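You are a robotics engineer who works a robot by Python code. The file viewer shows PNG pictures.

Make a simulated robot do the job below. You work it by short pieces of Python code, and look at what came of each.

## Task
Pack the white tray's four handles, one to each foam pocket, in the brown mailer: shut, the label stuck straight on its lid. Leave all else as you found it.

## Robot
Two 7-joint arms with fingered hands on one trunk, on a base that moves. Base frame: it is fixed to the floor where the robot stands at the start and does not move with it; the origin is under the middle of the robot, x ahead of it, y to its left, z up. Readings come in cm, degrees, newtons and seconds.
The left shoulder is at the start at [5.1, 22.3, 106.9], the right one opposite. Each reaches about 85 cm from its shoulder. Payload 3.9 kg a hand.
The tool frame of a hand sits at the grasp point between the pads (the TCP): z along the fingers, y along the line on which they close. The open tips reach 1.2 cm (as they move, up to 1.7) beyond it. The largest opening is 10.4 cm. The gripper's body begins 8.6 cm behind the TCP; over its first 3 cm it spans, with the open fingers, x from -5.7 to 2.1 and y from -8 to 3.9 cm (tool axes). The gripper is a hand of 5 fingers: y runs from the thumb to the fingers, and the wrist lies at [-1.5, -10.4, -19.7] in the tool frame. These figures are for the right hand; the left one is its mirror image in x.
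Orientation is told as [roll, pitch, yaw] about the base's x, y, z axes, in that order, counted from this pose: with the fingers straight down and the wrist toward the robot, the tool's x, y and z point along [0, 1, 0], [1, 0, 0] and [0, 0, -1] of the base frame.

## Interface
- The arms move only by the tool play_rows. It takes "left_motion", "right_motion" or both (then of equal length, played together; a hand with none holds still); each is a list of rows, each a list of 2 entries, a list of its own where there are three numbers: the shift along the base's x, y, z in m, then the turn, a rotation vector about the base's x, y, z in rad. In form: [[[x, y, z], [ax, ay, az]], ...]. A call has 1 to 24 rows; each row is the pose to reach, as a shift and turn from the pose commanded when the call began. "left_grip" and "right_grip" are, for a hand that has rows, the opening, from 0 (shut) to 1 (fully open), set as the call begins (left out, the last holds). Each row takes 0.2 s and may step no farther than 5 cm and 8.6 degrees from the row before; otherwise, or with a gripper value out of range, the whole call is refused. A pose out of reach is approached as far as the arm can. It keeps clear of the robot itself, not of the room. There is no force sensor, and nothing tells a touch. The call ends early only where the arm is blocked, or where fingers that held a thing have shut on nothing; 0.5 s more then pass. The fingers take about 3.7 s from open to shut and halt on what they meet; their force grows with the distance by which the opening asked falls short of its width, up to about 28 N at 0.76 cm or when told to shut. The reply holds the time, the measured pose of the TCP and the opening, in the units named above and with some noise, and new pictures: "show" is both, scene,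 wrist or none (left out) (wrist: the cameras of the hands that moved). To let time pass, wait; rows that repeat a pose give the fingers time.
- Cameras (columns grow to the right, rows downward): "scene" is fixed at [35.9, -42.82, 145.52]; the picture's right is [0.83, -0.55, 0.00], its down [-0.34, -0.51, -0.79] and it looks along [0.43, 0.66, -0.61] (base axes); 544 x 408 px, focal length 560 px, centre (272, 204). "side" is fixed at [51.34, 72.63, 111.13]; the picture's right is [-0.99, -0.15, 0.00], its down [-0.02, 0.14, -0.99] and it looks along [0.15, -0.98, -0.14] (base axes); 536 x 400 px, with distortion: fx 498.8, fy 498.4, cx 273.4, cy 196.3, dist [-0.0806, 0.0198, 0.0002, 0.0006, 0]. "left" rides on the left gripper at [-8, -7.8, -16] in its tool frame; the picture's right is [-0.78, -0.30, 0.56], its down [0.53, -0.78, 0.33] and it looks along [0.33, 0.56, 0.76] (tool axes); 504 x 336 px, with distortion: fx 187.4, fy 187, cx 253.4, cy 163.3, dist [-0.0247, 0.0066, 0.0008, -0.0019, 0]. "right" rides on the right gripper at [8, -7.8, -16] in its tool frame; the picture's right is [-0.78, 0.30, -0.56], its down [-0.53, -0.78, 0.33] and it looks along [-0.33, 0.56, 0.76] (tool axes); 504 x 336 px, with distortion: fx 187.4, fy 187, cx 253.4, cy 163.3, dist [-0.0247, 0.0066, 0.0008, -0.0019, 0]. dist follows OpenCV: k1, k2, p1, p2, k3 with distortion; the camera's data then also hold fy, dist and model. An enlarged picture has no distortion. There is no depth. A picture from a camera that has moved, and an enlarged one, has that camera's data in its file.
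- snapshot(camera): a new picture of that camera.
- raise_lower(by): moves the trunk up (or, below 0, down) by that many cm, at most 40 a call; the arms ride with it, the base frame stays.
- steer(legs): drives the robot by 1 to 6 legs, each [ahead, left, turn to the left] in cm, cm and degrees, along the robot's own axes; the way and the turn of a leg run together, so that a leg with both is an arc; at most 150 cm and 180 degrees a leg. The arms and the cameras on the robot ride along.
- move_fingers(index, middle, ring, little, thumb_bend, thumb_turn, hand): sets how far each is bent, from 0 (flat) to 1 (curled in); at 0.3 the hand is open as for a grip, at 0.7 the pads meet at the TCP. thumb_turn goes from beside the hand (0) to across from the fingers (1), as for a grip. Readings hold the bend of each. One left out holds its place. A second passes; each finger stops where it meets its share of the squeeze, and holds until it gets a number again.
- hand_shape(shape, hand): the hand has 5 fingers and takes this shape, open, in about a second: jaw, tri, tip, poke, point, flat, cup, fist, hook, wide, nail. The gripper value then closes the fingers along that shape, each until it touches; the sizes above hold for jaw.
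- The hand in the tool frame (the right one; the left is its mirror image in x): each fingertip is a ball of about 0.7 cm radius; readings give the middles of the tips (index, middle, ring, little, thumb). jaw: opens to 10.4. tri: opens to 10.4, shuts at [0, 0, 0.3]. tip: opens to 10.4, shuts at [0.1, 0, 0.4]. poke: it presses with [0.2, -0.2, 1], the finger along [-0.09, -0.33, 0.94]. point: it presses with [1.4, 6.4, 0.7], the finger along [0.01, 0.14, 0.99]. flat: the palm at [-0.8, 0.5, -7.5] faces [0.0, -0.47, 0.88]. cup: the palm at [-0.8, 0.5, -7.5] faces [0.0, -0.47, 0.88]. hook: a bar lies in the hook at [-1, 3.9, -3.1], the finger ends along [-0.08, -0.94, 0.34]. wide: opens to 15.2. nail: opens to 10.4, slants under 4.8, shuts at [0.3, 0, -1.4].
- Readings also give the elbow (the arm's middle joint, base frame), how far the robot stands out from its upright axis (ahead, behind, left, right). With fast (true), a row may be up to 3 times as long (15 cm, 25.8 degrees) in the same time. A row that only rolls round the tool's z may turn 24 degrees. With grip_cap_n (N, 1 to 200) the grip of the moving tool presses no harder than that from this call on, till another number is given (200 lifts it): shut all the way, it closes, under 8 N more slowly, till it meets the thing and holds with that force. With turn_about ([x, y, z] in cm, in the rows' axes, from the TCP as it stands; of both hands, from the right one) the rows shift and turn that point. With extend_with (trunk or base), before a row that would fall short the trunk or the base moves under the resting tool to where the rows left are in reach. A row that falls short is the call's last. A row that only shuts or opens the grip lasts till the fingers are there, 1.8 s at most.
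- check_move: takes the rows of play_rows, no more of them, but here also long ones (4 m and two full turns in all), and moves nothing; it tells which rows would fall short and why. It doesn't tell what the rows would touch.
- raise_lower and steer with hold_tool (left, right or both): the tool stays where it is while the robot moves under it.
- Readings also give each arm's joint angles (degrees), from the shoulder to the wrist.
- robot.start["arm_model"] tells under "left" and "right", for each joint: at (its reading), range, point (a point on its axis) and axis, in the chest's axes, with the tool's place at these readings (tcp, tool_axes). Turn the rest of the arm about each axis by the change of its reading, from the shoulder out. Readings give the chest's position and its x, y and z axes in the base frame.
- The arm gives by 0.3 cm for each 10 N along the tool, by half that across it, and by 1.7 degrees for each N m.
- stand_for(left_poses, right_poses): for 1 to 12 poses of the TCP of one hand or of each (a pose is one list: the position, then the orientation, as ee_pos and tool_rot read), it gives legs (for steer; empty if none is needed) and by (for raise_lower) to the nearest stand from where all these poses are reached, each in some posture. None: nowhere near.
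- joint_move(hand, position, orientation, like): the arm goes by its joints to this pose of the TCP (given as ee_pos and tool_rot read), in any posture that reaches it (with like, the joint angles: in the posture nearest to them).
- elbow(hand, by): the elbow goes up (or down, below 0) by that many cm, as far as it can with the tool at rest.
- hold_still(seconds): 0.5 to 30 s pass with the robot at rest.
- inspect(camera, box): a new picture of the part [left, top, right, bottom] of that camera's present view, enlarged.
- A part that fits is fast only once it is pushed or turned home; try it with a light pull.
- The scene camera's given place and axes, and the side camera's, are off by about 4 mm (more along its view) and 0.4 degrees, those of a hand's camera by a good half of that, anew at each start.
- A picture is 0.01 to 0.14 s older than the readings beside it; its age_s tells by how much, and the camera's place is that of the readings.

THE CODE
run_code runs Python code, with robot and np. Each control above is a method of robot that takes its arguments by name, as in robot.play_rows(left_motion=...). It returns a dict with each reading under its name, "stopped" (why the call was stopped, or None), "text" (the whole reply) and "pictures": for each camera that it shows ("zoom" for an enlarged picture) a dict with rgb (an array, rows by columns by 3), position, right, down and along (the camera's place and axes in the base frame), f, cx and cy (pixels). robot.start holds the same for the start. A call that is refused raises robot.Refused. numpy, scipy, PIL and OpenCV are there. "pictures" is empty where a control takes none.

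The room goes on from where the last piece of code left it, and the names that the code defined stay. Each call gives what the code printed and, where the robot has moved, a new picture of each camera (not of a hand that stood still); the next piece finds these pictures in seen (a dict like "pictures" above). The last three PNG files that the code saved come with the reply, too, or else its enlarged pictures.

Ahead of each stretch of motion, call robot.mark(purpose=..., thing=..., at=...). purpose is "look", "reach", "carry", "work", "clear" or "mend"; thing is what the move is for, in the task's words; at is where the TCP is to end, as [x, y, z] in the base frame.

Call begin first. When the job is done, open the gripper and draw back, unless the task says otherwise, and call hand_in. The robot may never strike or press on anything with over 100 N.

Request:
begin()

```text
The code runs in /workdir/runs/start0.
time_s: 0.0
left_ee_pos: [56.85, 22.18, 103.26]
left_tool_rot: [0.0, 0.1, 0.1]
left_opening: 10.37
left_shape: jaw
left_bend: [0.3, 0.3, 0.3, 0.3, 0.3, 0.97]
left_fingertips: [[-0.61, 5.83, 0.3], [1.1, 5.89, 0.38], [2.83, 6.0, -0.06], [4.26, 5.72, -1.85], [0.03, -5.91, 0.23]]
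left_joint angles: [85.2, 35.8, -38.8, 98.8, 52.3, -108.2, 38.5]
left_elbow: [32.08, 40.53, 102.28]
right_ee_pos: [48.14, -15.62, 102.04]
right_tool_rot: [0.0, 0.1, -0.1]
right_opening: 10.36
right_shape: jaw
right_bend: [0.3, 0.3, 0.3, 0.3, 0.3, 0.97]
right_fingertips: [[0.7, 5.83, 0.29], [-1.11, 5.94, 0.39], [-2.81, 5.96, -0.05], [-4.2, 5.6, -1.93], [-0.02, -5.89, 0.22]]
right_joint angles: [94.8, 40.9, -55.3, 118.0, -114.4, 107.7, -116.0]
right_elbow: [31.03, -42.42, 106.65]
trunk travel left (down, up): [-19.1, 20.0]
robot x, y, heading: [-0.07, -0.21, 0.0]
stands out: [64.4, 41.8, 48.5, 50.1]
chest position: [1.45, -0.04, 107.43]
chest axes: [[0.9893, 0.0, -0.1457], [0.0, 1.0, -0.0001], [0.1457, 0.0001, 0.9893]]
at 0 s; pictures: scene, right, left, side
```

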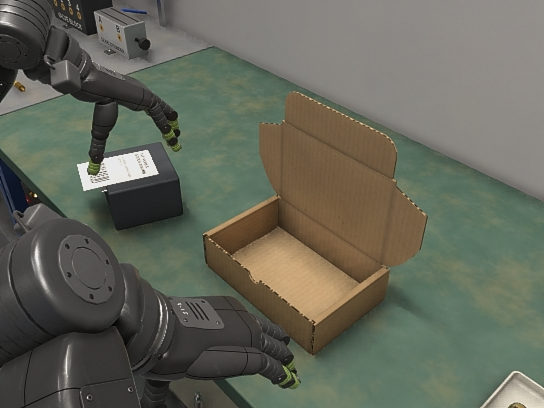

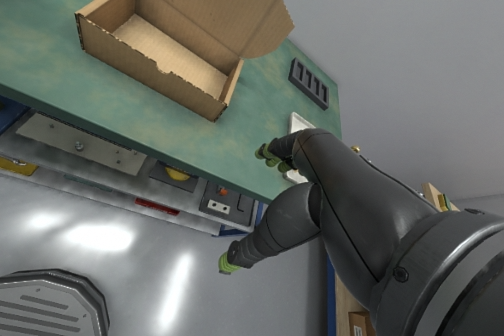

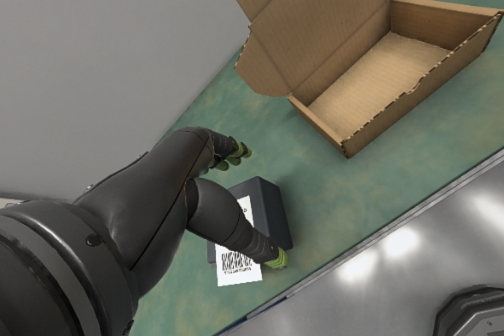

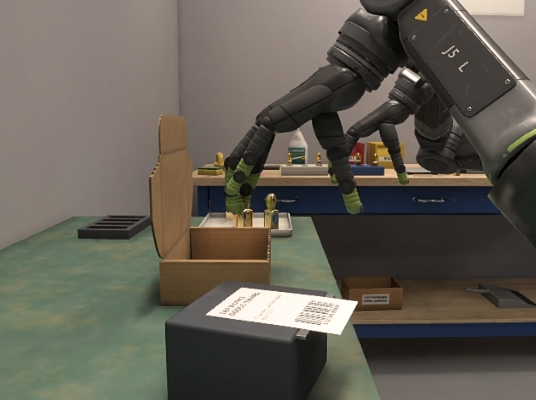

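```python
print(robot.start.keys())
for k,v in robot.start['pictures'].items():
    print(k, {a:b for a,b in v.items() if a!='rgb'})
print(robot.start['arm_model'])
r=robot.inspect(camera='side',box=[60,170,310,260])
print(r['text'])
print({a:b for a,b in r['pictures']['zoom'].items() if a!='rgb'}, r['pictures']['zoom']['rgb'].shape)
r=robot.inspect(camera='right',box=[260,40,360,130])
r=robot.inspect(camera='scene',box=[180,80,440,370])
```

```text
dict_keys(['stopped', 'text', 'time_s', 'left_ee_pos', 'left_tool_rot', 'left_opening', 'left_shape', 'left_bend', 'left_fingertips', 'left_joint angles', 'left_elbow', 'right_ee_pos', 'right_tool_rot', 'right_opening', 'right_shape', 'right_bend', 'right_fingertips', 'right_joint angles', 'right_elbow', 'trunk travel left (down, up)', 'robot x, y, heading', 'stands out', 'chest position', 'chest axes', 'pictures', 'arm_model'])
scene {'position': array([ 35.9 , -42.82, 145.52]), 'right': array([ 0.835 , -0.5502,  0.    ]), 'down': array([-0.3369, -0.5113, -0.7906]), 'along': array([ 0.435 ,  0.6602, -0.6123]), 'f': 560.5, 'cx': 272.0, 'cy': 204.0, 'age_s': 0.055}
right {'position': array([ 40.38,  -7.67, 118.03]), 'right': array([ 0.2961, -0.7761,  0.5568]), 'down': array([-0.7781, -0.534 , -0.3307]), 'along': array([ 0.554 , -0.3354, -0.762 ]), 'f': 187.4, 'cx': 253.4, 'cy': 163.3, 'fy': 187.0, 'dist': array([-0.0247,  0.0066,  0.0008, -0.0019,  0.    ]), 'model': 'radial', 'age_s': 0.03}
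left {'position': array([ 49.03,  13.89, 119.23]), 'right': array([-0.2974, -0.7751, -0.5574]), 'down': array([-0.7766,  0.536 , -0.331 ]), 'along': array([ 0.5554,  0.3344, -0.7614]), 'f': 187.4, 'cx': 253.4, 'cy': 163.3, 'fy': 187.0, 'dist': array([-0.0247,  0.0066,  0.0008, -0.0019,  0.    ]), 'model': 'radial', 'age_s': 0.033}
side {'position': array([ 51.34,  72.63, 111.13]), 'right': array([-0.9882, -0.1532,  0.    ]), 'down': array([-0.0219,  0.141 , -0.9898]), 'along': array([ 0.1517, -0.9781, -0.1427]), 'f': 498.8, 'cx': 273.4, 'cy': 196.3, 'fy': 498.4, 'dist': array([-0.0806,  0.0198,  0.0002,  0.0006,  0.    ]), 'model': 'radial', 'age_s': 0.09}
{'left': {'at': [85.22, 35.77, -38.78, 98.79, 52.25, -108.17, 38.51], 'range': [[-66.0, 170.0], [-23.0, 147.0], [-147.0, 147.0], [2.0, 144.0], [-164.0, 164.0], [-115.0, 115.0], [-172.0, 172.0]], 'point': [[3.76, 15.34, 0.04], [3.76, 22.29, 0.04], [11.7, 28.04, -0.61], [31.1, 40.43, -0.62], [35.73, 35.7, 6.72], [41.89, 23.54, 22.11], [45.81, 23.54, 18.25]], 'axis': [[0.0, -1.0, -0.0001], [0.0812, -0.0001, 0.9967], [-0.8087, -0.5846, 0.0658], [0.4033, -0.6324, -0.6613], [-0.2995, 0.5917, -0.7485], [-0.4367, -0.7825, -0.4438], [-0.7126, -0.0002, 0.7016]], 'slides': [False, False, False, False, False, False, False], 'tcp': [55.12, 22.04, 4.13], 'tool_axes': [[-0.0002, 1.0, 0.0001], [0.9892, 0.0001, 0.1468], [0.1468, 0.0001, -0.9892]]}, 'right': {'at': [94.8, 40.9, -55.27, 118.02, -114.45, 107.72, -116.03], 'range': [[-66.0, 170.0], [-23.0, 147.0], [-147.0, 147.0], [2.0, 144.0], [-164.0, 164.0], [-115.0, 115.0], [-172.0, 172.0]], 'point': [[3.76, -15.36, 0.04], [3.76, -22.32, 0.04], [11.16, -28.75, 0.67], [29.4, -42.52, 3.39], [31.93, -34.81, 9.03], [33.5, -17.21, 19.54], [37.42, -17.21, 15.69]], 'axis': [[0.0, -1.0, -0.0001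], [0.0858, 0.0001, -0.9963], [0.7531, -0.6547, 0.0648], [-0.4421, -0.4307, 0.7868], [0.0763, 0.8559, 0.5115], [-0.6306, 0.4388, -0.6402], [0.7125, 0.0002, -0.7017]], 'slides': [False, False, False, False, False, False, False], 'tcp': [46.72, -15.71, 1.57], 'tool_axes': [[-0.0002, 1.0, 0.0001], [0.9892, 0.0001, 0.1467], [0.1467, 0.0002, -0.9892]]}}
2.11 times; it has an f, cx and cy of its own
{'position': array([ 51.34,  72.63, 111.13]), 'right': array([-0.9882, -0.1532,  0.    ]), 'down': array([-0.0219,  0.141 , -0.9898]), 'along': array([ 0.1517, -0.9781, -0.1427]), 'f': 1053.8, 'cx': 458.4, 'cy': 157.5, 'age_s': 0.09} (396, 536, 3)
at 0 s; pictures: 002_zoom.png, 003_zoom.png, 004_zoom.png
```

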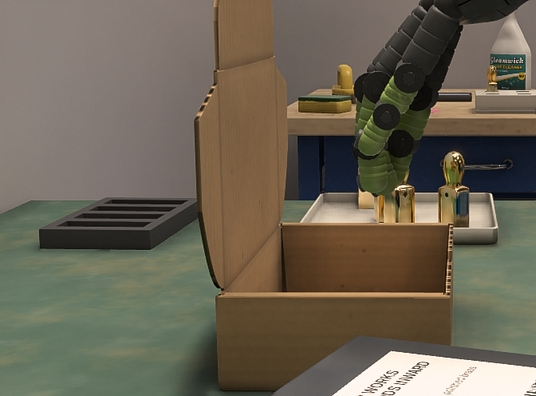

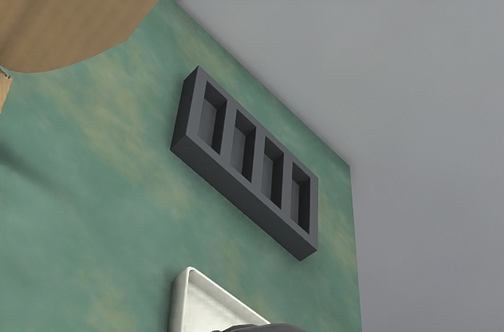

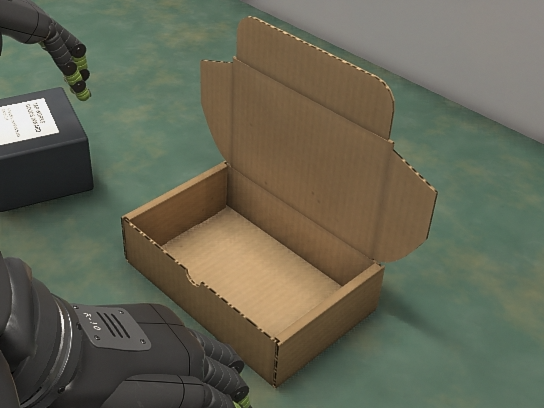

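```python
import cv2
from PIL import Image, ImageDraw
from scipy.spatial.transform import Rotation as Rot
def camK(p):
    return np.array([[p['f'],0,p['cx']],[0,p.get('fy',p['f']),p['cy']],[0,0,1.]])
def camR(p):
    return np.array([p['right'],p['down'],p['along']],float)
def ray(p,u,v):
    K=camK(p)
    if 'dist' in p and p['dist'] is not None:
        xy=cv2.undistortPoints(np.array([[[u,v]]],float),K,np.array(p['dist'],float)).ravel()
    else:
        xy=np.array([(u-K[0,2])/K[0,0],(v-K[1,2])/K[1,1]])
    d=camR(p).T@np.array([xy[0],xy[1],1.])
    return np.array(p['position'],float), d/np.linalg.norm(d)
def onz(p,u,v,z):
    o,d=ray(p,u,v); return o+d*(z-o[2])/d[2]
def onplane(p,u,v,p0,n):
    o,d=ray(p,u,v); return o+d*np.dot(np.array(p0)-o,n)/np.dot(d,n)
def proj(p,X):
    X=np.atleast_2d(np.array(X,float))
    c=(camR(p)@(X-np.array(p['position'])).T).T
    dist=np.array(p['dist'],float) if 'dist' in p and p['dist'] is not None else np.zeros(5)
    uv,_=cv2.projectPoints(c.reshape(-1,1,3),np.zeros(3),np.zeros(3),camK(p),dist)
    return uv.reshape(-1,2)
def tri(*obs):
    A=np.zeros((3,3));b=np.zeros(3);rs=[]
    for p,u,v in obs:
        o,d=ray(p,u,v);M=np.eye(3)-np.outer(d,d);A+=M;b+=M@o;rs.append((o,d))
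    X=np.linalg.solve(A,b)
    return X,[round(float(np.linalg.norm(np.cross(X-o,d))),2) for o,d in rs]
def zoom(cam,box):
    return robot.inspect(camera=cam,box=[int(b) for b in box])['pictures']['zoom']
def save(p,name,s=2,grid=0,pts=None,lines=None):
    im=Image.fromarray(np.array(p['rgb']).astype(np.uint8))
    im=im.resize((int(im.width*s),int(im.height*s)),Image.LANCZOS)
    d=ImageDraw.Draw(im)
    if grid:
        for x in range(0,int(im.width/s),grid):
            d.line([((x+.5)*s,0),((x+.5)*s,6)],fill=(255,255,0)); d.text(((x+.5)*s+2,6),str(x),fill=(255,255,0))
        for y in range(0,int(im.height/s),grid):
            d.line([(0,(y+.5)*s),(6,(y+.5)*s)],fill=(255,255,0)); d.text((8,(y+.5)*s-4),str(y),fill=(255,255,0))
        for x in range(0,int(im.width/s),grid):
            for y in range(0,int(im.height/s),grid):
                d.ellipse([(x+.5)*s-1,(y+.5)*s-1,(x+.5)*s+1,(y+.5)*s+1],fill=(0,255,255))
    if pts is not None:
        for u,v in (proj(p,pts)+.5)*s:
            d.ellipse([u-3,v-3,u+3,v+3],outline=(255,0,0))
    if lines is not None:
        for L in lines:
            uv=(proj(p,L)+.5)*s
            d.line([tuple(x) for x in uv],fill=(255,0,0),width=1)
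    im.save(name)
np.set_printoptions(precision=2,suppress=True)
S0=robot.start['pictures']
z1=zoom('side',[195,175,300,250]); save(z1,'a.png',2,50)
z2=zoom('scene',[450,340,544,408]); save(z2,'b.png',2,50)
z3=zoom('right',[260,100,350,190]); save(z3,'c.png',2,50)
```

```text
at 0 s; pictures: a.png, b.png, c.png
```

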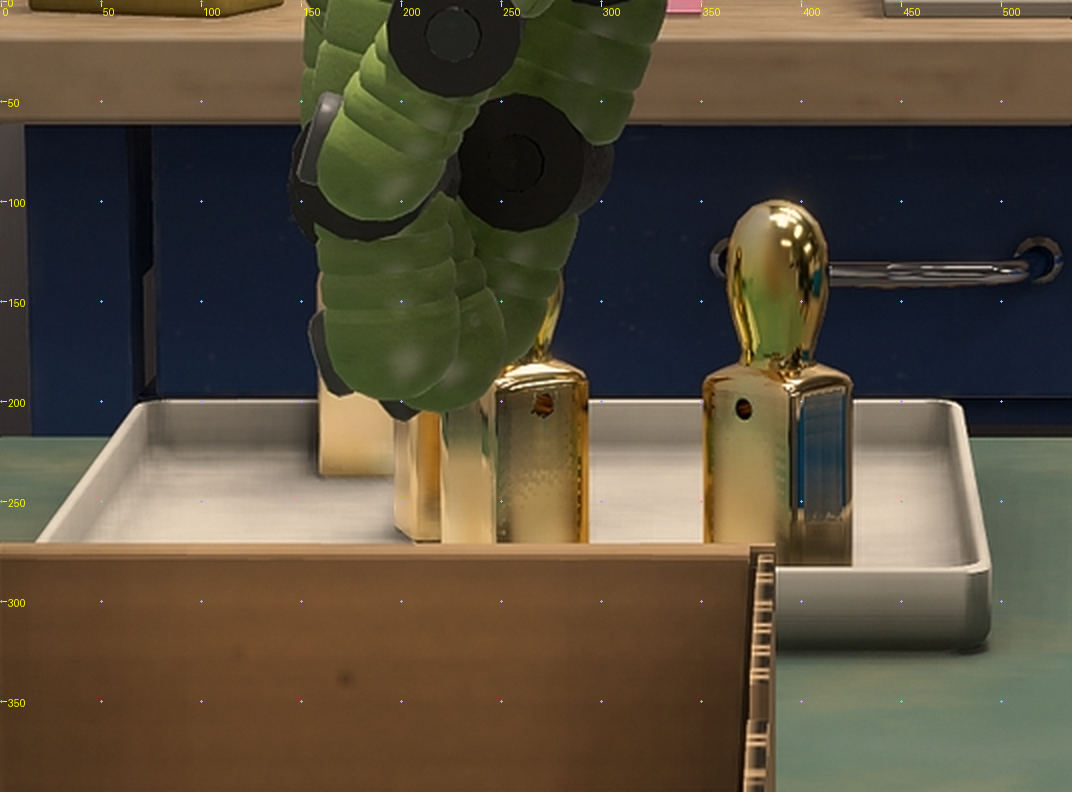

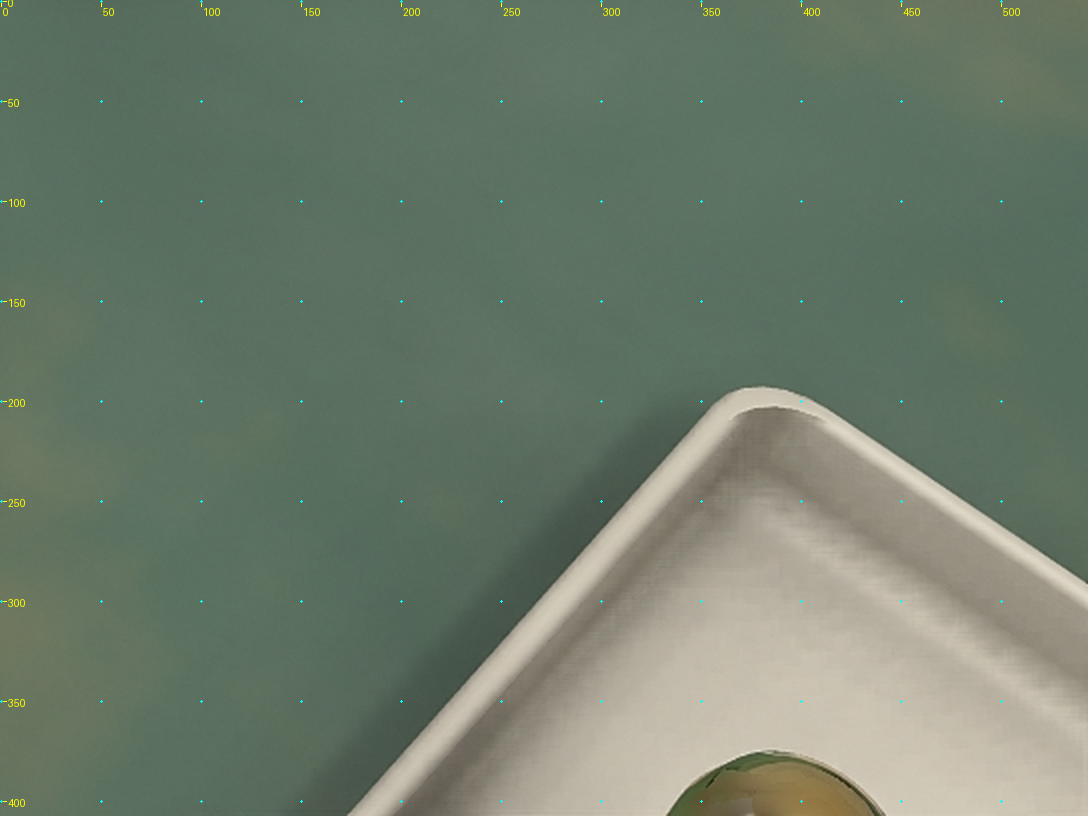

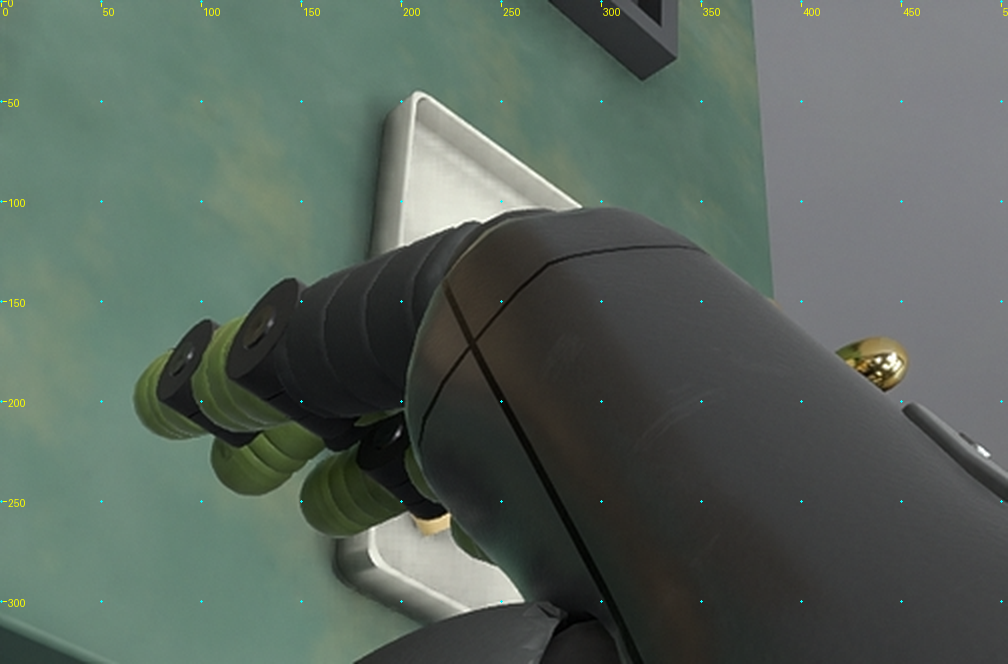

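```python
zs=zoom('scene',[180,80,440,370]); save(zs,'a.png',2,50)
zd=zoom('side',[110,105,320,315]); save(zd,'b.png',2,50)
zr=zoom('right',[60,0,300,130]); save(zr,'c.png',2,50)
```

```text
at 0 s; pictures: a.png, b.png, c.png
```

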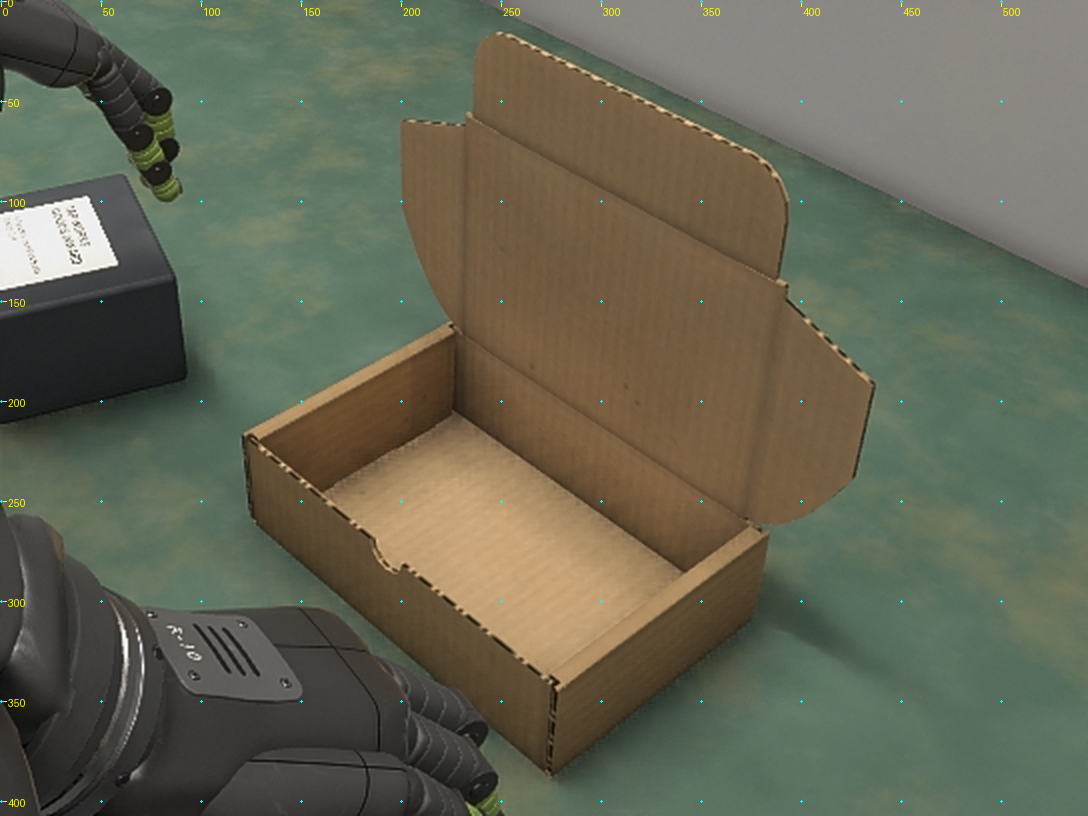

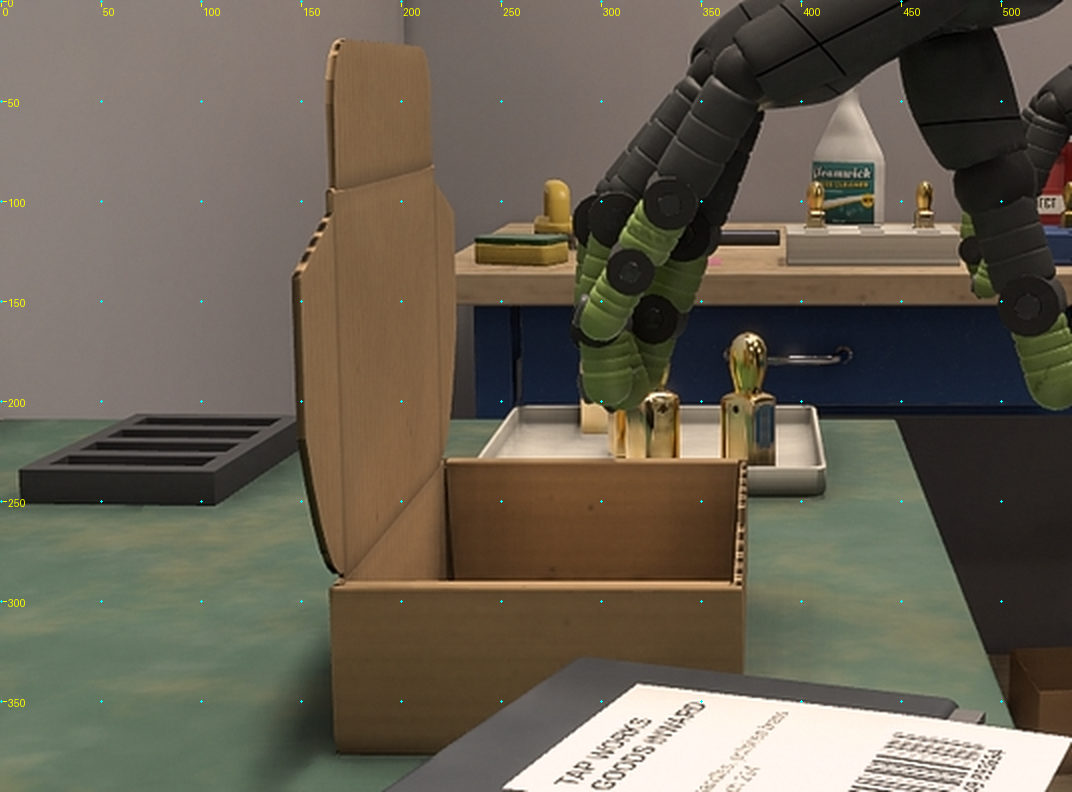

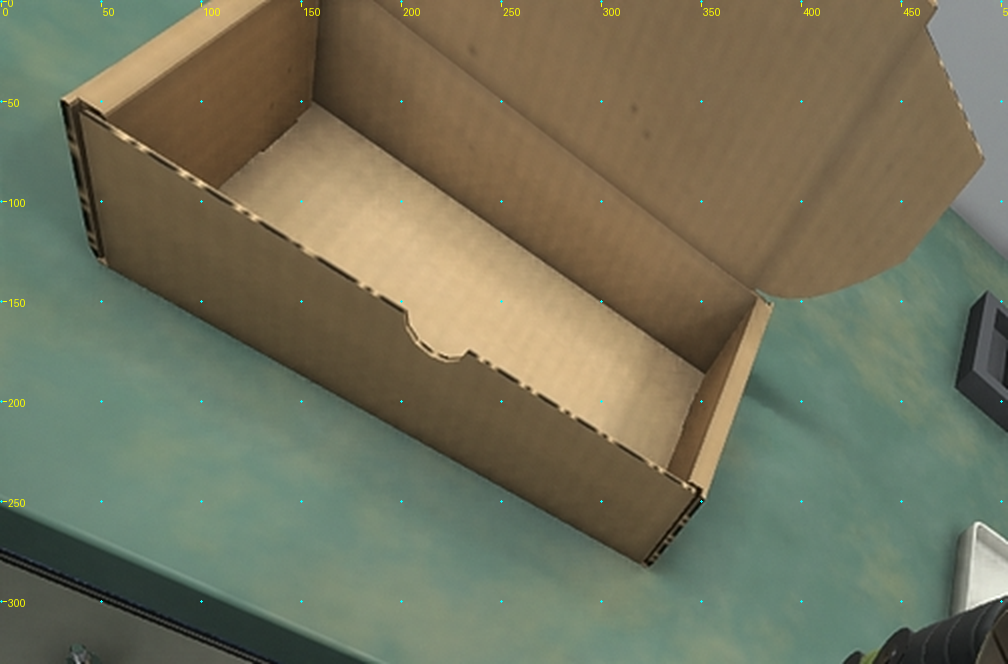

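```python
def T(*o): return tri(*[(p,u/2,v/2) for p,u,v in o])
P={}
P['FLt']=T((zs,243,435),(zd,742,587),(zr,61,100))
P['FRt']=T((zs,560,688),(zd,746,460),(zr,707,497))
P['BRt']=T((zs,769,533),(zd,446,458),(zr,773,305))
P['BLt']=T((zs,449,322),(zd,331,588))
P['FLb']=T((zs,252,520),(zr,95,258))
P['FRb']=T((zs,551,775),(zr,650,568))
P['lidL']=T((zs,468,114),(zd,330,190))
P['lidR']=T((zs,787,284),(zd,433,166))
P['flapL']=T((zs,402,121),(zd,296,276))
P['flapR']=T((zs,874,384),(zd,453,210),(zr,984,158))
P['flapR2']=T((zs,855,477),(zr,908,260))
P['inBL']=T((zs,454,411),(zr,313,101))
for k,v in P.items(): print(k,v)
zl=zoom('scene',[60,130,200,235]); save(zl,'a.png',2,50)
zl2=zoom('side',[160,260,370,400]); save(zl2,'b.png',2,50)
zl3=zoom('left',[180,165,310,300]); save(zl3,'c.png',2,50)
```

```text
FLt (array([61.06, 12.26, 94.  ]), [0.45, 0.15, 0.34])
FRt (array([64.47, -9.56, 93.98]), [0.42, 0.26, 0.47])
BRt (array([78.05, -7.47, 94.06]), [0.37, 0.24, 0.48])
BLt (array([74.73, 14.7 , 93.87]), [0.21, 0.21])
FLb (array([60.04, 10.8 , 89.88]), [0.23, 0.23])
FRb (array([63.64, -9.84, 89.29]), [0.21, 0.21])
lidL (array([ 74.87,  13.47, 107.27]), [0.12, 0.12])
lidR (array([ 77.86,  -5.84, 107.21]), [0.03, 0.03])
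flapL (array([ 74.1 ,  18.33, 104.87]), [0.17, 0.17])
flapR (array([ 78.54, -11.02, 105.18]), [0.34, 0.29, 0.47])
flapR2 (array([ 77.6 , -11.43, 100.86]), [0.16, 0.16])
inBL (array([73.11, 11.98, 90.1 ]), [0.14, 0.14])
at 0 s; pictures: a.png, b.png, c.png
```

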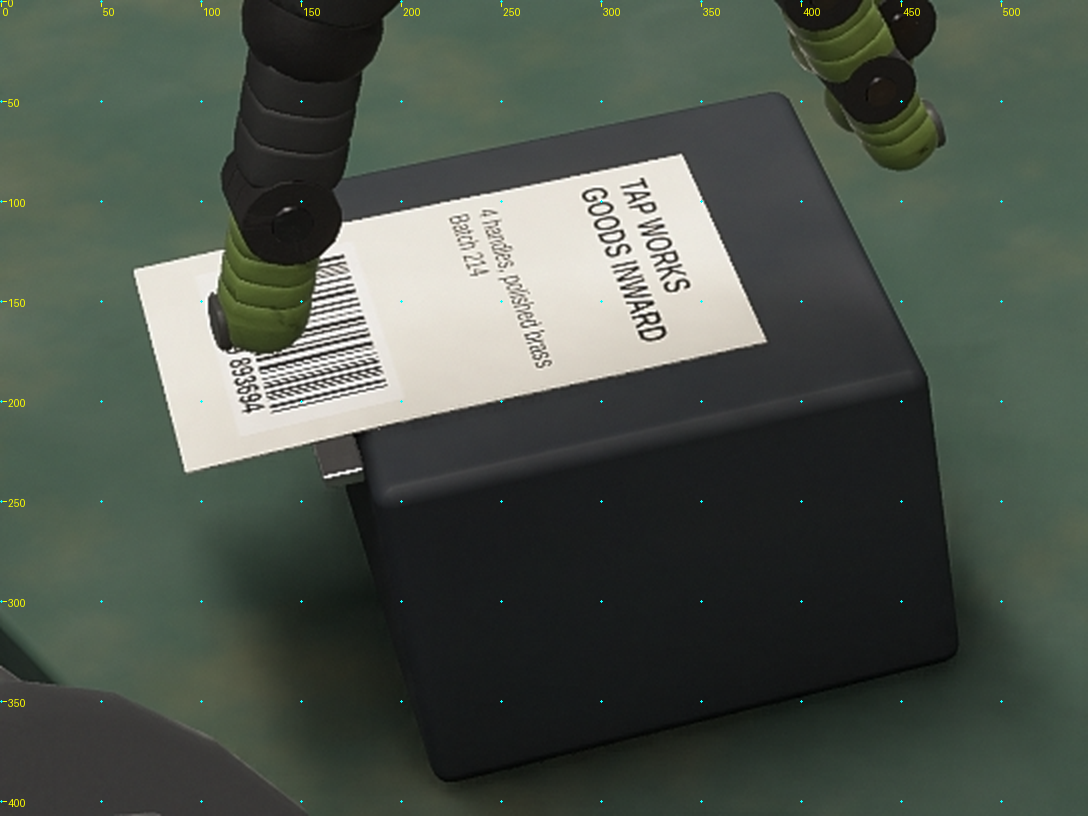

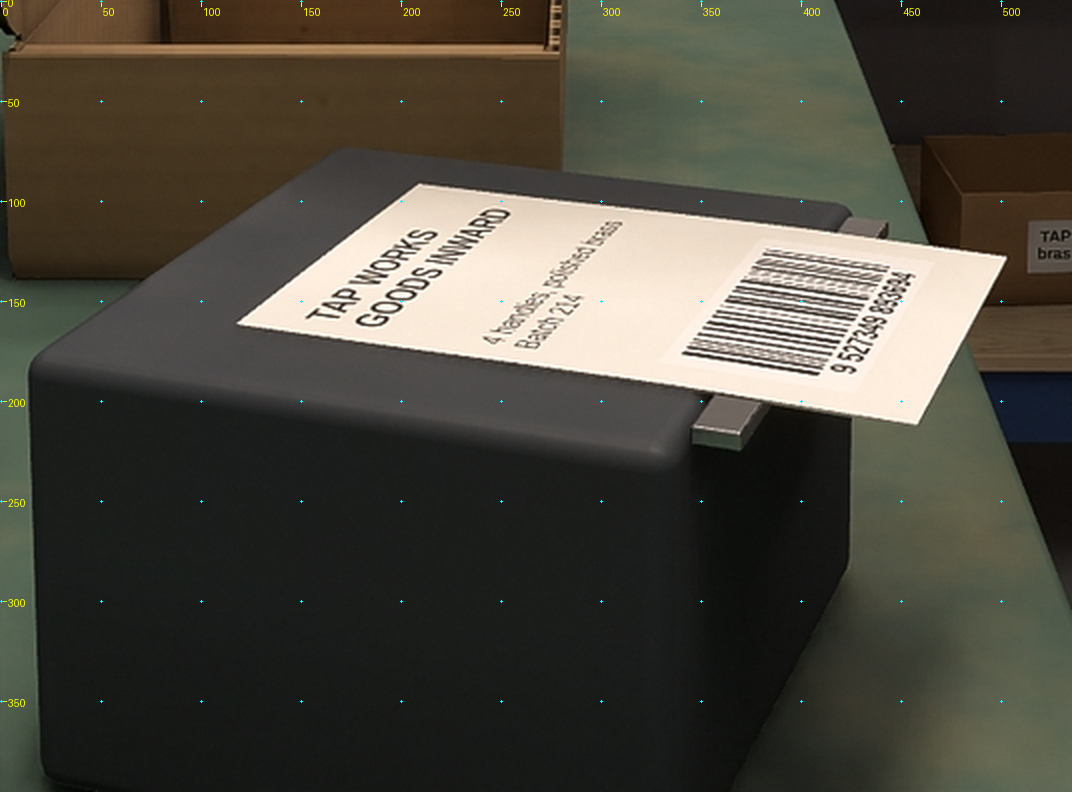

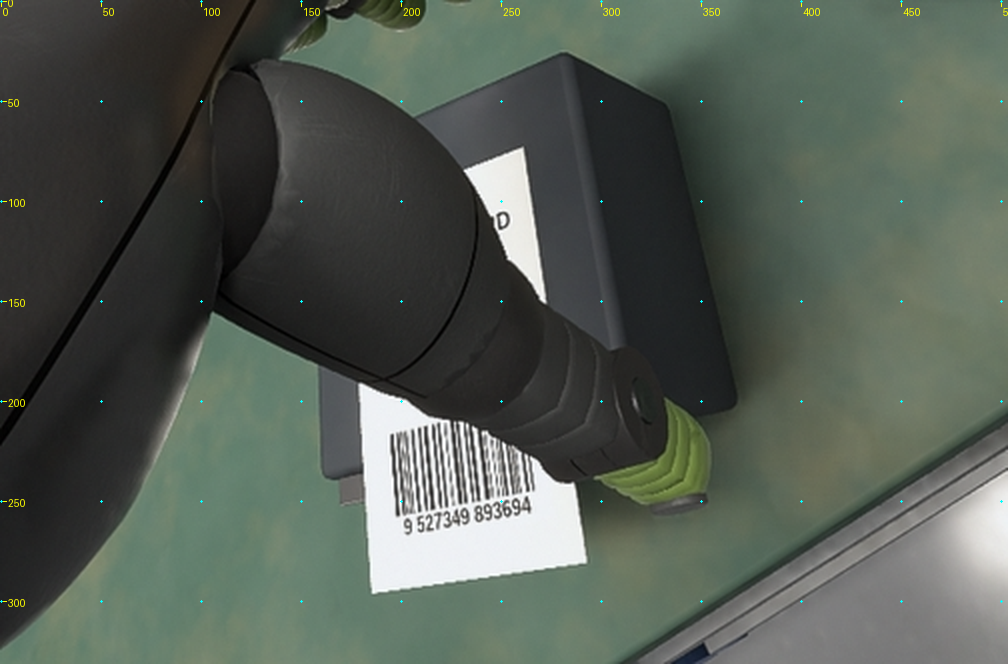

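```python
P['LA']=T((zl,682,154),(zl2,237,323))
P['LB']=T((zl,767,342),(zl2,419,184),(zl3,524,147))
P['LC']=T((zl,186,472),(zl2,1007,257),(zl3,587,562))
P['LD']=T((zl,134,270),(zl2,917,424),(zl3,372,594))
P['prFRt']=T((zl,925,375),(zl2,338,149),(zl3,566,53))
P['prNRb']=T((zl,440,782),(zl2,850,572),(zl3,738,406))
P['barR']=T((zl,324,477),(zl2,888,221))
P['barL']=T((zl2,741,433),(zl3,341,504))
for k in ['LA','LB','LC','LD','prFRt','prNRb','barR','barL']: print(k,P[k])
zf=zoom('side',[70,195,165,260]); save(zf,'a.png',2,50)
zf2=zoom('right',[275,50,345,115]); save(zf2,'b.png',2,50)
zb3=zoom('left',[225,0,504,170]); save(zb3,'c.png',2,50)
```

```text
LA (array([62.57, 35.  , 95.53]), [0.29, 0.29])
LB (array([61.33, 27.12, 95.51]), [0.51, 0.2, 0.37])
LC (array([50.1 , 29.25, 95.41]), [0.51, 0.28, 0.26])
LD (array([51.5 , 36.8 , 95.43]), [0.47, 0.31, 0.19])
prFRt (array([63.57, 24.62, 95.32]), [0.49, 0.2, 0.36])
prNRb (array([52.94, 26.65, 88.  ]), [0.52, 0.23, 0.34])
barR (array([52.18, 27.97, 95.42]), [0.35, 0.35])
barL (array([54.36, 37.34, 95.39]), [0.03, 0.03])
at 0 s; pictures: a.png, b.png, c.png
```

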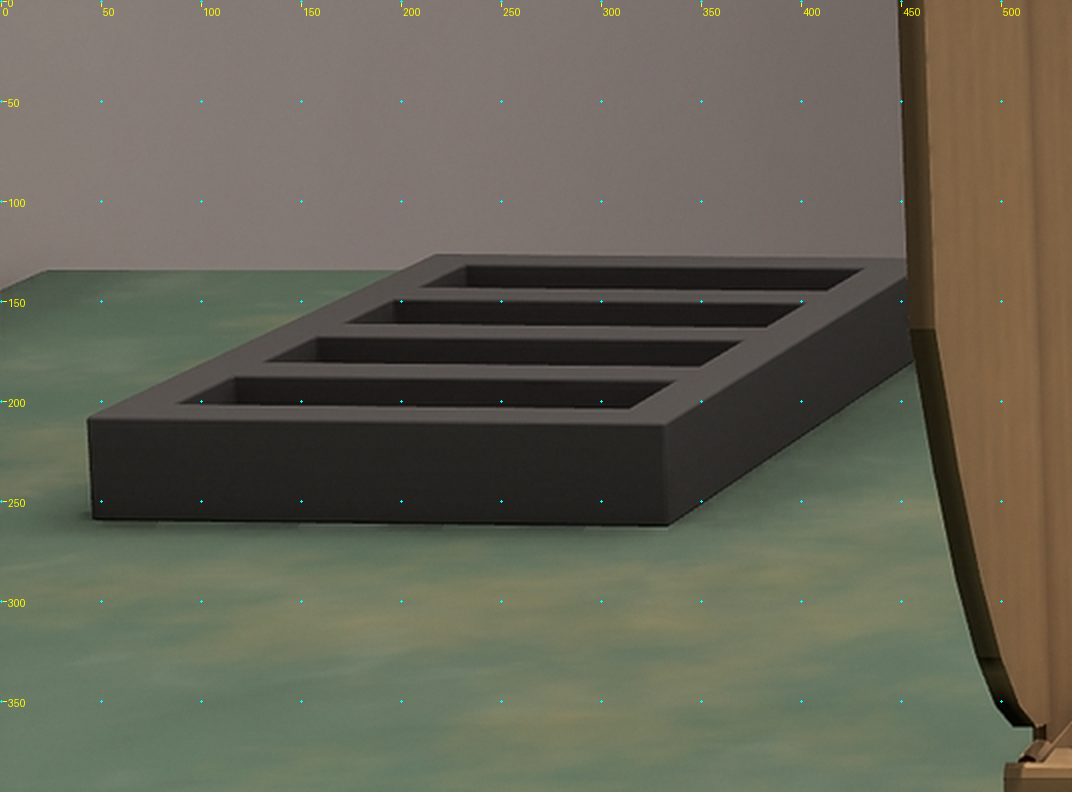

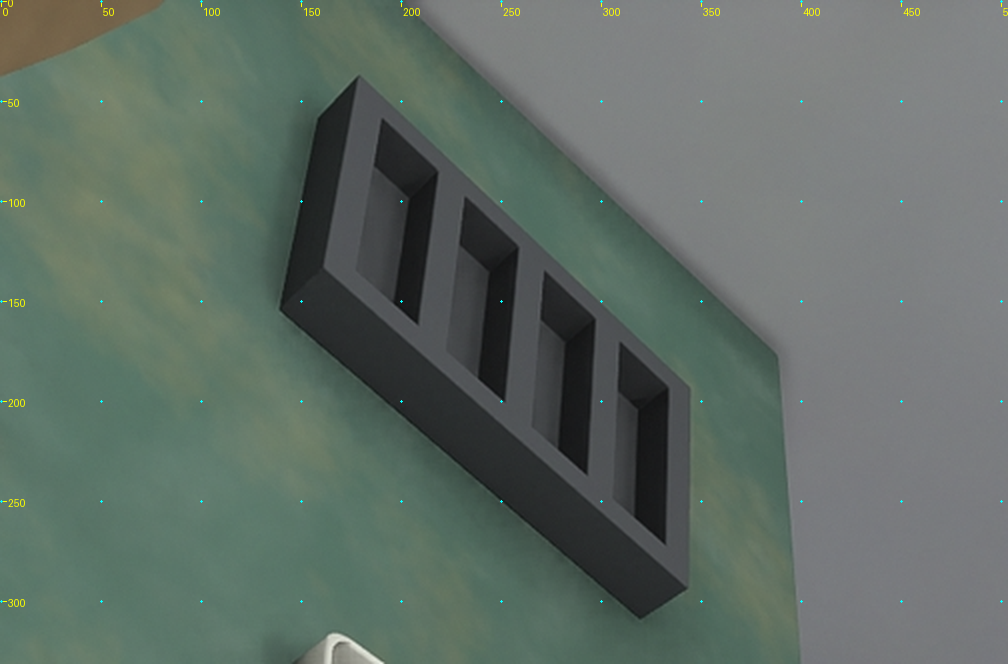

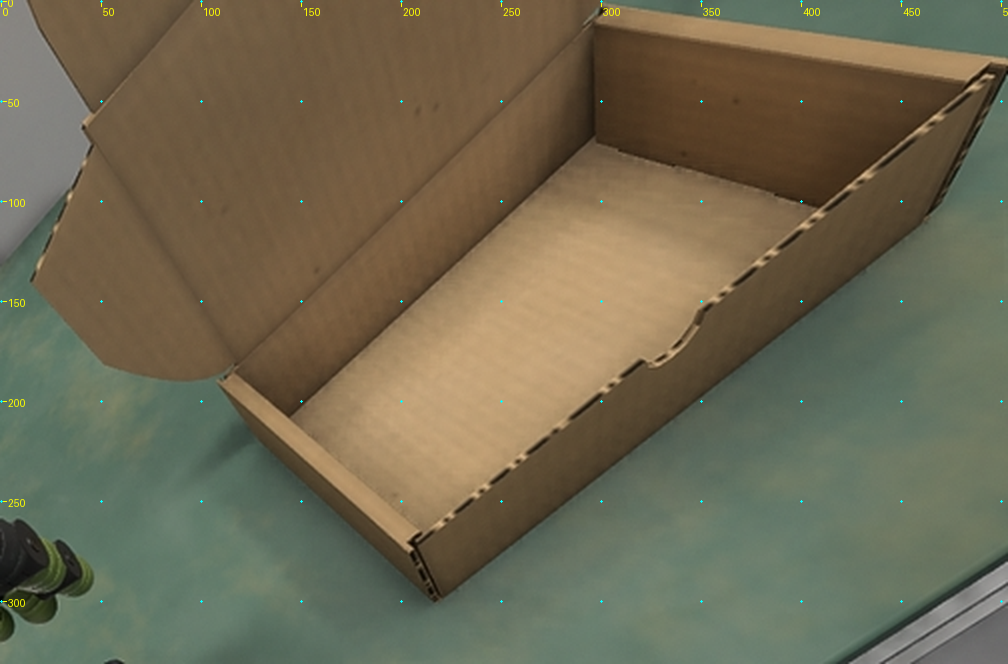

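```python
from scipy.optimize import least_squares
for p in (zs,zl,z2): p['cam']='scene'
for p in (zd,zl2,zf,z1): p['cam']='side'
for p in (zr,zf2,z3): p['cam']='right'
for p in (zl3,zb3): p['cam']='left'
OBS={
'FLt':[(zs,243,435),(zd,742,587),(zr,61,100),(zb3,407,546)],
'FRt':[(zs,560,688),(zd,746,460),(zr,707,497)],
'BRt':[(zs,769,533),(zd,446,458),(zr,773,305),(zb3,600,4)],
'BLt':[(zs,449,322),(zd,331,588),(zb3,218,381)],
'FLb':[(zs,254,521),(zr,97,260),(zb3,435,600)],
'FRb':[(zs,551,775),(zr,650,568),(zb3,928,219)],
'lidL':[(zs,468,114),(zd,330,190),(zb3,83,125)],
'lidR':[(zs,787,284),(zd,433,166)],
'flapL':[(zs,402,121),(zd,296,276),(zb3,32,278)],
'flapR':[(zs,874,384),(zd,453,210),(zr,984,158)],
'inBL':[(zs,454,411),(zr,313,101)],
'notchL':[(zs,375,538),(zr,407,311),(zb3,643,361)],
'notchR':[(zs,403,565),(zr,470,351),(zb3,702,310)],
'LA':[(zl,682,154),(zl2,237,323)],
'LB':[(zl,767,342),(zl2,419,184),(zl3,524,147)],
'LC':[(zl,186,472),(zl2,1007,257),(zl3,587,562)],
'LD':[(zl,134,270),(zl2,917,424),(zl3,372,594)],
'fNLt':[(zf,666,425),(zf2,323,267)],
'fFLt':[(zf,88,418),(zf2,360,75)],
'fFRt':[(zf,436,254),(zf2,690,388)],
'fNLb':[(zf,669,525),(zf2,280,308)],
'fFLb':[(zf,93,519),(zf2,318,118)],
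'p1FL':[(zf,175,404),(zf2,382,118)],
'p1FR':[(zf,235,377),(zf2,438,172)],
'p1NR':[(zf,677,382),(zf2,419,325)],
'p1NL':[(zf,630,409),(zf2,357,270)],
'p4FR':[(zf,467,265),(zf2,668,387)],
'p4NR':[(zf,865,268),(zf2,666,545)],
'tblcorner':[(zf,48,270),(zf2,778,355)],
}
CAMS=['scene','side','right','left']
CORR={c:np.zeros(6) for c in CAMS}
def fix(p,cam=None,corr=None):
    cam=cam or p['cam']
    c=(corr or CORR)[cam]
    R=camR(p); q=dict(p); q['cam']=cam
    q['position']=np.array(p['position'])+R.T@c[:3]
    R2=Rot.from_rotvec(c[3:]).as_matrix().T@R
    q['right'],q['down'],q['along']=R2
    return q
def BA(OBS,KNOWN=[],sig=0.0008,levels=[]):
    names=list(OBS)
    X0=np.array([tri(*[(p,u/2,v/2) for p,u,v in OBS[n]])[0] for n in names])
    def res(x):
        corr={c:x[6*i:6*i+6] for i,c in enumerate(CAMS)}
        X=x[24:].reshape(-1,3); r=[]
        for c in CAMS:
            k=1 if c in('scene','side') else .6
            r+=list(corr[c][:3]/(np.array([.3,.3,.5])*k))+list(corr[c][3:]/np.radians(.3*k))
        cache={}
        def F(p):
            if id(p) not in cache:
                q=fix(p,corr=corr); cache[id(p)]=(camR(q),q['position'])
            return cache[id(p)]
        for n,Xn in zip(names,X):
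            for p,u,v in OBS[n]:
                R,o=F(p); c=R@(Xn-o)
                s=max(sig,1.0/p['f'])
                r+=[(c[0]/c[2]-(u/2-p['cx'])/p['f'])/s,(c[1]/c[2]-(v/2-p['cy'])/p['f'])/s]
        for Xn,p,u,v,sc in KNOWN:
            R,o=F(p); c=R@(Xn-o); s=sc/c[2]
            r+=[(c[0]/c[2]-(u/2-p['cx'])/p['f'])/s,(c[1]/c[2]-(v/2-p['cy'])/p['f'])/s]
        for L in levels:
            zz=np.array([X[names.index(n),2] for n in L]); r+=list((zz-zz.mean())/0.05)
        return np.array(r)
    s=least_squares(res,np.r_[np.zeros(24),X0.ravel()],loss='soft_l1')
    corr={c:s.x[6*i:6*i+6] for i,c in enumerate(CAMS)}
    return corr,dict(zip(names,s.x[24:].reshape(-1,3))),s
LEV=[['FLt','FRt','BRt','BLt'],['FLb','FRb','fNLb','fFLb','tblcorner'],['LA','LB','LC','LD'],['fNLt','fFLt','fFRt','p1FL','p1FR','p1NR','p4FR','p4NR']]
CORR,X,s=BA(OBS,levels=LEV)
for c in CAMS: print(c,CORR[c][:3],np.degrees(CORR[c][3:]))
for k,v in X.items(): print(k,v)
print(np.sqrt(np.mean(s.fun**2)), np.abs(s.fun).max())
```

```text
scene [ 0.36 -0.16 -0.24] [ 0.04  0.33 -0.14]
side [ 0.25 -0.16  0.07] [ 0.22 -0.24 -0.01]
right [-0.07 -0.01  0.36] [ 0.11  0.08 -0.01]
left [-0.01  0.06 -0.  ] [0.16 0.15 0.35]
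FLt [61.3  11.81 94.24]
FRt [64.72 -9.85 94.22]
BRt [78.45 -7.73 94.23]
BLt [75.15 13.96 94.22]
FLb [61.44 11.74 88.27]
FRb [64.68 -9.78 88.27]
lidL [ 75.23  12.72 107.7 ]
lidR [ 78.2   -6.49 107.71]
flapL [ 74.54  17.43 105.3 ]
flapR [ 78.91 -11.29 105.36]
inBL [74.76 12.83 88.81]
notchL [62.91  2.08 94.15]
notchR [63.22 -0.12 94.17]
LA [62.94 34.25 95.73]
LB [61.54 26.77 95.72]
LC [50.32 28.93 95.68]
LD [51.73 36.43 95.68]
fNLt [ 96.29 -21.6   90.17]
fFLt [107.32 -20.53  90.18]
fFRt [109.2  -37.68  90.18]
fNLb [ 96.34 -21.6   88.27]
fFLb [107.31 -20.49  88.26]
p1FL [106.31 -21.85  90.18]
p1FR [106.58 -24.55  90.17]
p1NR [ 97.91 -25.47  90.18]
p1NL [ 97.55 -22.72  90.21]
p4FR [107.91 -36.56  90.18]
p4NR [ 99.21 -37.48  90.18]
tblcorner [122.75 -44.79  88.25]
0.48576921400316486 2.755846992564008
at 0 s; pictures: none, as the robot has not moved
```

```python
R0=np.array([[0,1,0],[1,0,0],[0,0,-1.]]).T
def Rtool(rpy): return Rot.from_euler('xyz',rpy,degrees=True).as_matrix()@R0
def rpy_of(R): return Rot.from_matrix(R@R0.T).as_euler('xyz',degrees=True)
ST=robot.start
def pose(h,st=None):
    st=st or ST
    return np.array(st[h+'_ee_pos'],float),Rtool(st[h+'_tool_rot'])
def tips(h,st=None):
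    st=st or ST
    p,R=pose(h,st); return p+np.array(st[h+'_fingertips'])@R.T
def circ(p,X,r):
    d=X-p['position']; d/=np.linalg.norm(d); a=np.cross(d,[0,0,1.]); a/=np.linalg.norm(a); b=np.cross(d,a)
    t=np.linspace(0,2*np.pi,30); return X+r*(np.outer(np.cos(t),a)+np.outer(np.sin(t),b))
def Z(cam,box):
    p=zoom(cam,box); p['cam']=cam; q=fix(p); q['raw']=p; return q
print(tips('left'),tips('right'))
k1=Z('side',[215,130,420,240]); save(k1,'a.png',2,50,lines=[circ(k1,t,.7) for t in np.r_[tips('left'),tips('right')]])
k2=Z('scene',[75,100,195,190]); save(k2,'b.png',2,50,lines=[circ(k2,t,.7) for t in tips('left')])
k3=Z('scene',[230,330,320,400]); save(k3,'c.png',2,50,lines=[circ(k3,t,.7) for t in tips('right')])
```

```text
[[ 62.68  21.58 102.95]
 [ 62.74  23.29 102.87]
 [ 62.85  25.02 103.31]
 [ 62.57  26.45 105.1 ]
 [ 50.94  22.2  103.04]] [[ 53.97 -14.93 101.74]
 [ 54.08 -16.74 101.64]
 [ 54.1  -18.44 102.08]
 [ 53.74 -19.83 103.96]
 [ 42.25 -15.63 101.83]]
at 0 s; pictures: a.png, b.png, c.png
```

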